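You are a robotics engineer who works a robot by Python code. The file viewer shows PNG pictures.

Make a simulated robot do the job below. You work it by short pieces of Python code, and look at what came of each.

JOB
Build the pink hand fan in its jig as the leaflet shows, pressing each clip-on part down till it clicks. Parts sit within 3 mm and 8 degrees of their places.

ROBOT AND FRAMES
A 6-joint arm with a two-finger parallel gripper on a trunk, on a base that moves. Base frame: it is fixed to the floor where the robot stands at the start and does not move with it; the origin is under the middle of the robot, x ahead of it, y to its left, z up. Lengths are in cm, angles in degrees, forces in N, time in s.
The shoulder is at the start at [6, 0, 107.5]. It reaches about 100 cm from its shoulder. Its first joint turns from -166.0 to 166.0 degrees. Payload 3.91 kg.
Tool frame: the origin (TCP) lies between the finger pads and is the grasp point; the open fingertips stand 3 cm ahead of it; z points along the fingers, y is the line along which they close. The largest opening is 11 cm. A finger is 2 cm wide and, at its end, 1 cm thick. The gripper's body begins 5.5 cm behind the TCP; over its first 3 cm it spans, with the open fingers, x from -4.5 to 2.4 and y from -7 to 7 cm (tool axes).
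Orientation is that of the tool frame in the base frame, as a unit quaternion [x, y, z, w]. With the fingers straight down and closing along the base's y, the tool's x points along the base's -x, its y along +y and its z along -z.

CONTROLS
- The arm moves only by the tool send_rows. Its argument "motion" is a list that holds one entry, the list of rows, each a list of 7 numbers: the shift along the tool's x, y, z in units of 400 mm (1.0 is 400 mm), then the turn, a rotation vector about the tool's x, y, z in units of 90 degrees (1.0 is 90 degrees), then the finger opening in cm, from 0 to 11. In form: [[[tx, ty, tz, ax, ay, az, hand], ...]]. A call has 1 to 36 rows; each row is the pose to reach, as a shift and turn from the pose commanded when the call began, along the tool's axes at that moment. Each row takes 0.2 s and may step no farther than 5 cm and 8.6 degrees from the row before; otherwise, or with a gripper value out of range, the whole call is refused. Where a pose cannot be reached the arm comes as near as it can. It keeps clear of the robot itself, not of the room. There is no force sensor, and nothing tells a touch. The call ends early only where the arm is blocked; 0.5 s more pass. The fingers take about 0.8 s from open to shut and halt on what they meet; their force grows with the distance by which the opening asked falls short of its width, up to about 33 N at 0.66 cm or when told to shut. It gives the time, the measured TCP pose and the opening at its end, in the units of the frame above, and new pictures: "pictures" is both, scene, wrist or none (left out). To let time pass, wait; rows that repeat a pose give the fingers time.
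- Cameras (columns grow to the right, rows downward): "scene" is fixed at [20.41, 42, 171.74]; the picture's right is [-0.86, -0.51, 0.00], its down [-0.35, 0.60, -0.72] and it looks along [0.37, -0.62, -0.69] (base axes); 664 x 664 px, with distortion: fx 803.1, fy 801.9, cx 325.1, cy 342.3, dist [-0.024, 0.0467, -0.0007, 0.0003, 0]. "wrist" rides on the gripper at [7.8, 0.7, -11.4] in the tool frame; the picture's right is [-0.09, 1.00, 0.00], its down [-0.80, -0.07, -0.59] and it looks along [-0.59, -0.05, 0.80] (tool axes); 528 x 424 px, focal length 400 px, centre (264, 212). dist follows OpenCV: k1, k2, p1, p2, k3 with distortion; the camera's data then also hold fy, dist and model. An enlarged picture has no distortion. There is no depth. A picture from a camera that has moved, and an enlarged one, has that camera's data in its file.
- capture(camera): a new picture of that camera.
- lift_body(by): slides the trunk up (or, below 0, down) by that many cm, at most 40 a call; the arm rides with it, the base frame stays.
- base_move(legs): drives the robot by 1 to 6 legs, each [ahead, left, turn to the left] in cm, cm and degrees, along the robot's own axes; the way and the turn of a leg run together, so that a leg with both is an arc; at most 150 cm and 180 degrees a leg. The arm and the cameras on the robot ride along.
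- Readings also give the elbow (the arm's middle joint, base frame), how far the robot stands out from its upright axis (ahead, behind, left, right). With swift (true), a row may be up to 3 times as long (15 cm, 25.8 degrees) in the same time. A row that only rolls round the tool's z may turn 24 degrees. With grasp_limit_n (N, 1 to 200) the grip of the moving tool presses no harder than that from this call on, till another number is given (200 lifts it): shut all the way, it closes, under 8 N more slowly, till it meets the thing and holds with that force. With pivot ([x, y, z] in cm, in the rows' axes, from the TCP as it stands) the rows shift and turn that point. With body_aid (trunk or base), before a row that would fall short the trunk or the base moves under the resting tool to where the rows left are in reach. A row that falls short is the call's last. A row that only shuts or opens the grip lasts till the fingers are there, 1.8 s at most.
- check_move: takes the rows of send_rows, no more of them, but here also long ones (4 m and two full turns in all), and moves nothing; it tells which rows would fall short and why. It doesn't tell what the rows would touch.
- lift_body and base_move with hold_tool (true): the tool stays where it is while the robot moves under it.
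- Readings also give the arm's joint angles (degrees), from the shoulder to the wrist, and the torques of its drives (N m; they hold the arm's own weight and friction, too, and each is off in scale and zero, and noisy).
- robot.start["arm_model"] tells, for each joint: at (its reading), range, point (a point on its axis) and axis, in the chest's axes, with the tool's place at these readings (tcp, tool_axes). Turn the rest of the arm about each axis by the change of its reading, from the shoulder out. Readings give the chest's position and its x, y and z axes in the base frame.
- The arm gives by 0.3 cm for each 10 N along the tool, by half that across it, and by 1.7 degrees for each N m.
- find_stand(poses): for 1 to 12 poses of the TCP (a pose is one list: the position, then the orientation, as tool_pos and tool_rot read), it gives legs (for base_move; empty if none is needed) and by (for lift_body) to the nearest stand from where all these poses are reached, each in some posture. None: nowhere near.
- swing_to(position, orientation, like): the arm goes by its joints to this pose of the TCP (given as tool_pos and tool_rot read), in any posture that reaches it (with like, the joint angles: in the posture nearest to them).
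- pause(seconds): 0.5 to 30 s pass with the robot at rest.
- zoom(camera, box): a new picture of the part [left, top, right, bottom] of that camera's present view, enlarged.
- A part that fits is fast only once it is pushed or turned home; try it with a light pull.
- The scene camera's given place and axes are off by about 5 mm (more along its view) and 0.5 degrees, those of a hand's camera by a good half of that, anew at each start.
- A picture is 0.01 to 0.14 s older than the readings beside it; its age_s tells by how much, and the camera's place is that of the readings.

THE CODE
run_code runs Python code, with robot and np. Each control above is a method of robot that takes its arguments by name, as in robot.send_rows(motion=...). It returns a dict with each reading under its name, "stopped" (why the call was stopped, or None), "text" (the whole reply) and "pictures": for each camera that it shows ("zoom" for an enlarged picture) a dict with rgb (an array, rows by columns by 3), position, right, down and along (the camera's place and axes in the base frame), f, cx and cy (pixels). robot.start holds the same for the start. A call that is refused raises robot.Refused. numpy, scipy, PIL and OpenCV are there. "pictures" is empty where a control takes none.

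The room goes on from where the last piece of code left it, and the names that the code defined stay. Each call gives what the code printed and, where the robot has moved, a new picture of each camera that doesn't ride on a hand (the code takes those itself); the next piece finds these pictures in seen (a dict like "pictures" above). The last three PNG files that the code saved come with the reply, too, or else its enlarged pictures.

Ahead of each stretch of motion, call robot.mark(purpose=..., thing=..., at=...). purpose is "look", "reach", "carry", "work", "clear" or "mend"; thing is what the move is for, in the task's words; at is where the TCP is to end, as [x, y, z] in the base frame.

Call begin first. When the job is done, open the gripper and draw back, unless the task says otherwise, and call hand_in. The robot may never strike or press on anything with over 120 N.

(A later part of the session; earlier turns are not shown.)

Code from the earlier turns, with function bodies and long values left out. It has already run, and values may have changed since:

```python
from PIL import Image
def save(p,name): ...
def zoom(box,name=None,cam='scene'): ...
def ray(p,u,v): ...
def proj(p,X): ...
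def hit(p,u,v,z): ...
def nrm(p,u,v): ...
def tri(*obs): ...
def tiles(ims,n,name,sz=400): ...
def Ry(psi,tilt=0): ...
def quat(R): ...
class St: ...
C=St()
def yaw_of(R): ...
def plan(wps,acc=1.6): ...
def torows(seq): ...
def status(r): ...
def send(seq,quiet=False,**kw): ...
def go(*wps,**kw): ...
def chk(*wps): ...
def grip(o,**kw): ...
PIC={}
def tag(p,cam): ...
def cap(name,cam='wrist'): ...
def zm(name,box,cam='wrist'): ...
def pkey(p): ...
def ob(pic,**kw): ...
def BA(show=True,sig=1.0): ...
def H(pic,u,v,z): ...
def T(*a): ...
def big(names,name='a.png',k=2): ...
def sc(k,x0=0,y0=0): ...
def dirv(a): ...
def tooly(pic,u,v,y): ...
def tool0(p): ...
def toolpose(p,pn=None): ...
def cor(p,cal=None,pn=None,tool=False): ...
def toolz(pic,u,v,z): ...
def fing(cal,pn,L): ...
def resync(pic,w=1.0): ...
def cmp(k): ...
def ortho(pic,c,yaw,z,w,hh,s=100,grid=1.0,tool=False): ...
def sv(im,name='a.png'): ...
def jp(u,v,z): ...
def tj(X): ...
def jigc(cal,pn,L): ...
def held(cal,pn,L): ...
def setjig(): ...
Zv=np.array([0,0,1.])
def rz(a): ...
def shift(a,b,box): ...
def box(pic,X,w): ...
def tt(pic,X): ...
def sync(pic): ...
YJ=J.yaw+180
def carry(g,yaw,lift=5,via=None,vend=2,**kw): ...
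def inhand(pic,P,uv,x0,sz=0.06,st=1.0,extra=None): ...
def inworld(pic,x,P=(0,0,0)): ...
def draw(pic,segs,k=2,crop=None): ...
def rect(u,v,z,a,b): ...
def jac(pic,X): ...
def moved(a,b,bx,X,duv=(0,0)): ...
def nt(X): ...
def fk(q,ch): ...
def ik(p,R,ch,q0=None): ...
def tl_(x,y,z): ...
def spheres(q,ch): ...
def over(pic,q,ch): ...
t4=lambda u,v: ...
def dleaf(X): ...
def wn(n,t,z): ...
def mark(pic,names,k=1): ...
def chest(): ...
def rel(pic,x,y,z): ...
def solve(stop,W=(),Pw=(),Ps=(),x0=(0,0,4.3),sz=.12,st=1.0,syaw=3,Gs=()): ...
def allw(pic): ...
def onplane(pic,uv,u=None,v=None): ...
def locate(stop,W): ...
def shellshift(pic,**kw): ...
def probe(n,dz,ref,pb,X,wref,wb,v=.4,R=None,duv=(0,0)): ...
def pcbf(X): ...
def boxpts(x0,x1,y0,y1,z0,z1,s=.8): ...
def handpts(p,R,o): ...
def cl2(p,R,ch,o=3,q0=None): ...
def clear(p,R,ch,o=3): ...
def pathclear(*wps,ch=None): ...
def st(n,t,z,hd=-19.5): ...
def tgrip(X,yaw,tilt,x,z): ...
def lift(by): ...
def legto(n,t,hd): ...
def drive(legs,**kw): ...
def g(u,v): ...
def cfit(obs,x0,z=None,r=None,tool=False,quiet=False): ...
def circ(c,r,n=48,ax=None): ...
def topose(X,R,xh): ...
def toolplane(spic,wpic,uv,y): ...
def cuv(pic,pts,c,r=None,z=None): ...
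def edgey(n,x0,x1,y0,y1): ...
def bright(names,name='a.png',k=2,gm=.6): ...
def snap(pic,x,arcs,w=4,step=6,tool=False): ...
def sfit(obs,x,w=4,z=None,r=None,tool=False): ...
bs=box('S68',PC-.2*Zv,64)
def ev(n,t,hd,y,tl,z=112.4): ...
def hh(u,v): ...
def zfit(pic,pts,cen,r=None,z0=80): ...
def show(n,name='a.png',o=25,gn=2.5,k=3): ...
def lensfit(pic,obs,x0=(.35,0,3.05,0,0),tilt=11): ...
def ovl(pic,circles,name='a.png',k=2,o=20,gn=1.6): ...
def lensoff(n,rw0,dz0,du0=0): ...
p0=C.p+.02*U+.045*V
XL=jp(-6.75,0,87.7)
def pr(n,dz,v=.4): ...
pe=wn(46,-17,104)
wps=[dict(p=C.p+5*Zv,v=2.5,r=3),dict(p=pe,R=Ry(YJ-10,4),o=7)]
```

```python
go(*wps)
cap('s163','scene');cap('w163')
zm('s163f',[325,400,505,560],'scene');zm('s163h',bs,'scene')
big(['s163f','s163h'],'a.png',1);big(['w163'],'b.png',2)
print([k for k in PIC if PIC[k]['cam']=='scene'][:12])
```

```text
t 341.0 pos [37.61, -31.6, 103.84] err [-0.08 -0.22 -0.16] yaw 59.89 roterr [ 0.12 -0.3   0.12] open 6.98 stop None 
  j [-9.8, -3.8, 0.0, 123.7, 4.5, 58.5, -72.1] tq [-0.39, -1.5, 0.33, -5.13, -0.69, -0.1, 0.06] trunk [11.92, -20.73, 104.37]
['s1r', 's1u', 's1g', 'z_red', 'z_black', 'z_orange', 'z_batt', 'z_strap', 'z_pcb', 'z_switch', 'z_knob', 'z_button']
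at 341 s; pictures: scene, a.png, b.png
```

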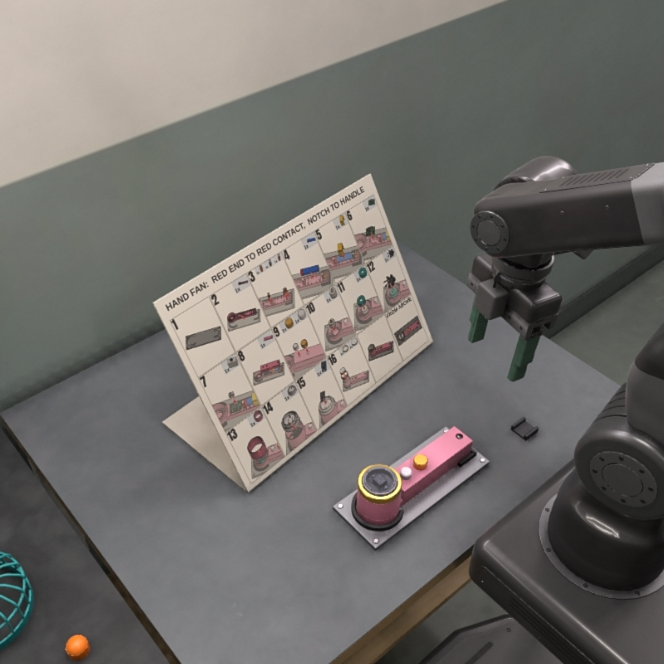

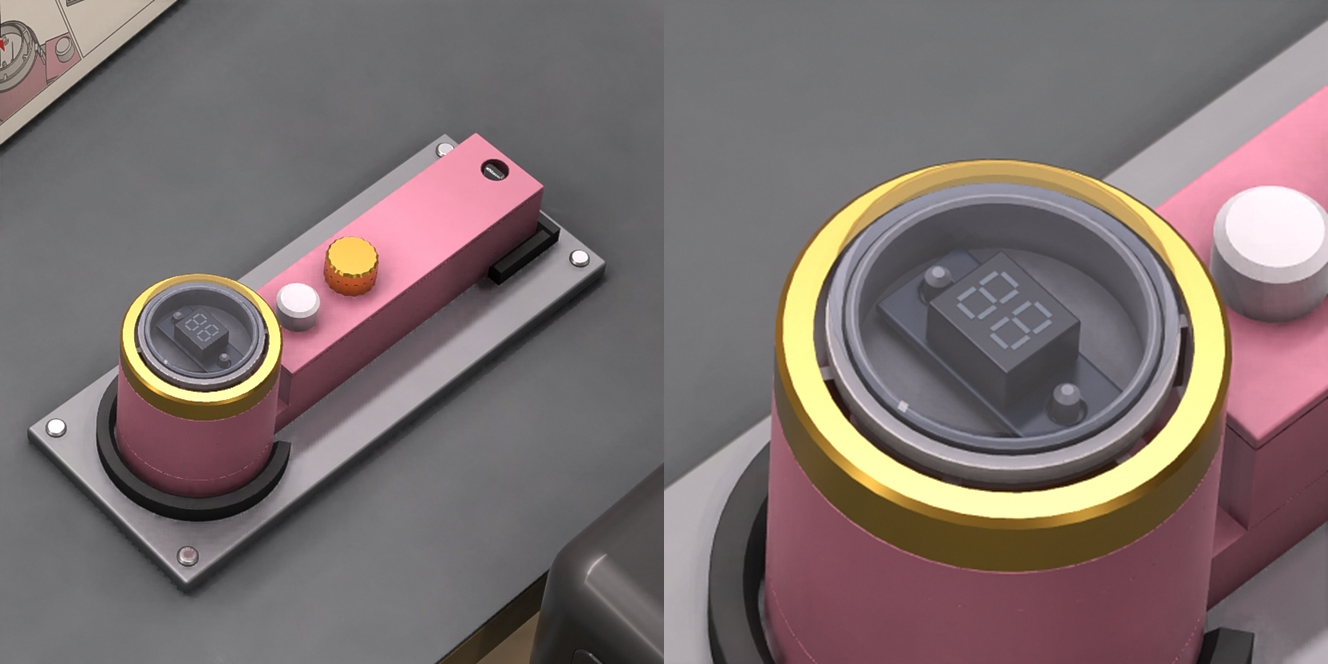

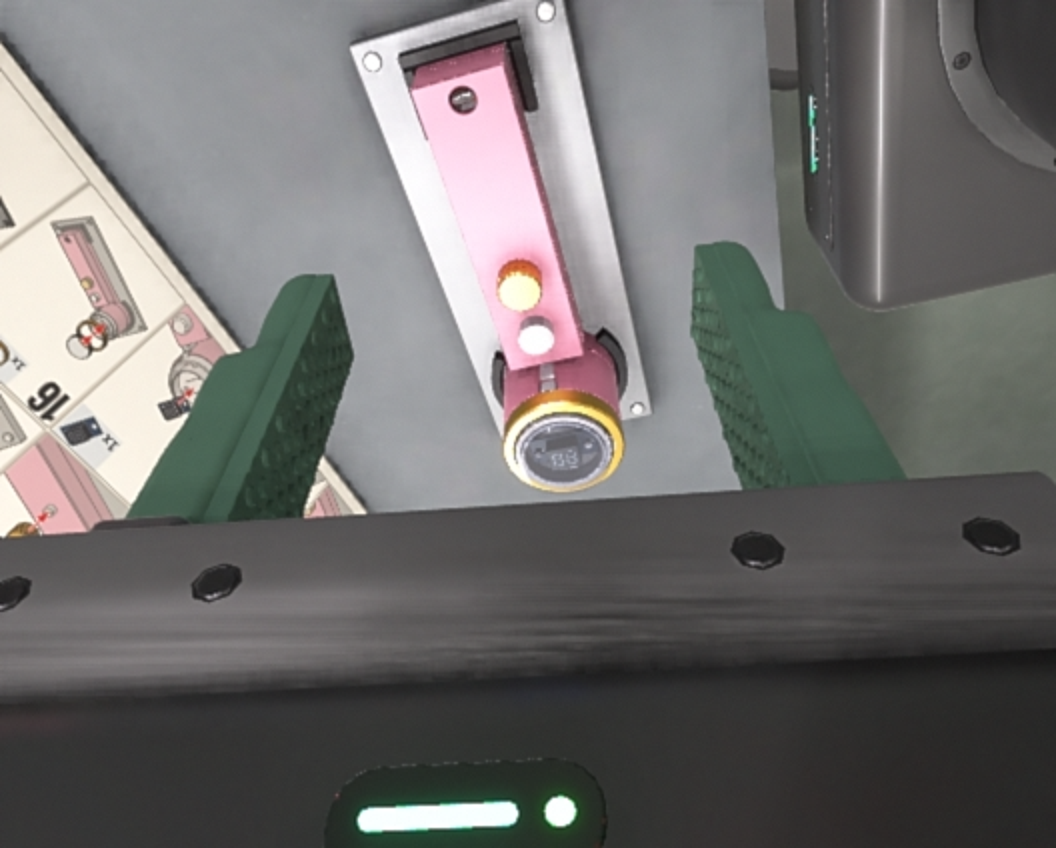

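```python
zm('s164',[330,290,440,400],'scene');zm('s164b',[150,165,450,500],'scene')
a=robot.start['pictures']['scene']['rgb'];b=PIC['s163']['rgb']
Image.fromarray(np.hstack([a,b])).save('a.png');big(['s164','s164b'],'b.png',1)
PIC['_s0']=dict(PIC['s163'],rgb=a)
print('leaflet',shift('_s0','s163',(165,230,330,340)),'jig end',shift('_s0','s163',(332,495,352,520)))
print('duct',moved('s155','s163h',(110,480,330,575),XL),'cradle of jig',moved('s155','s163h',(35,480,95,640),XL),'button',moved('s155','s163h',(555,185,660,320),XL))
```

```text
leaflet [-0. -0.  1.] jig end [-0.04  0.02  1.  ]
duct dz -0.08 side -0.03 q 1.00 cradle of jig dz 0.00 side 0.00 q 1.00 button dz -0.05 side -0.02 q 0.99
at 341 s; pictures: a.png, b.png
```

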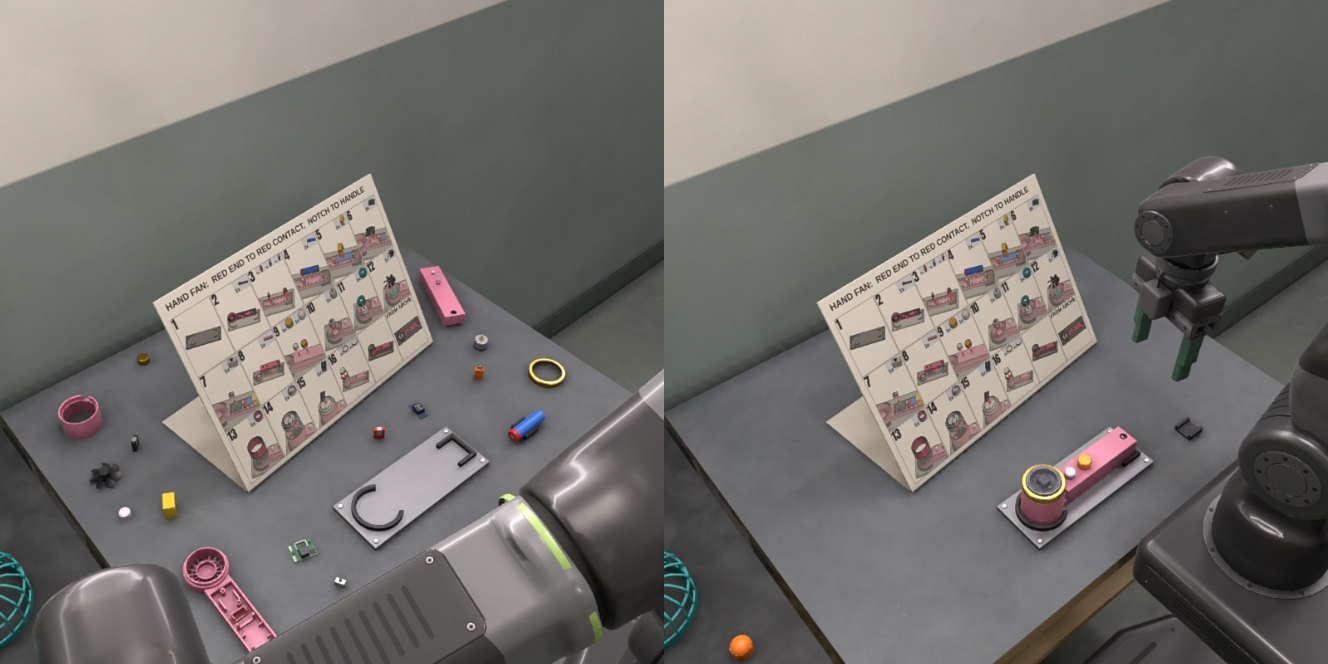

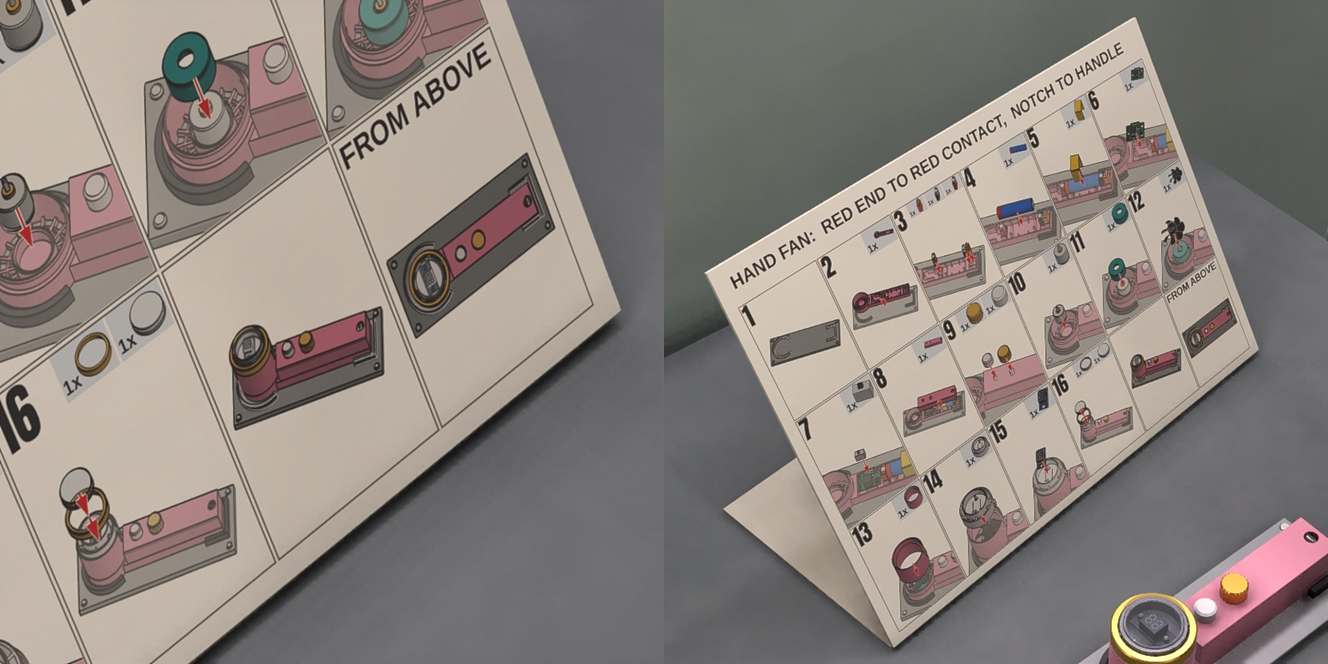

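Request:
hand_in()

```text
Handed in.
```

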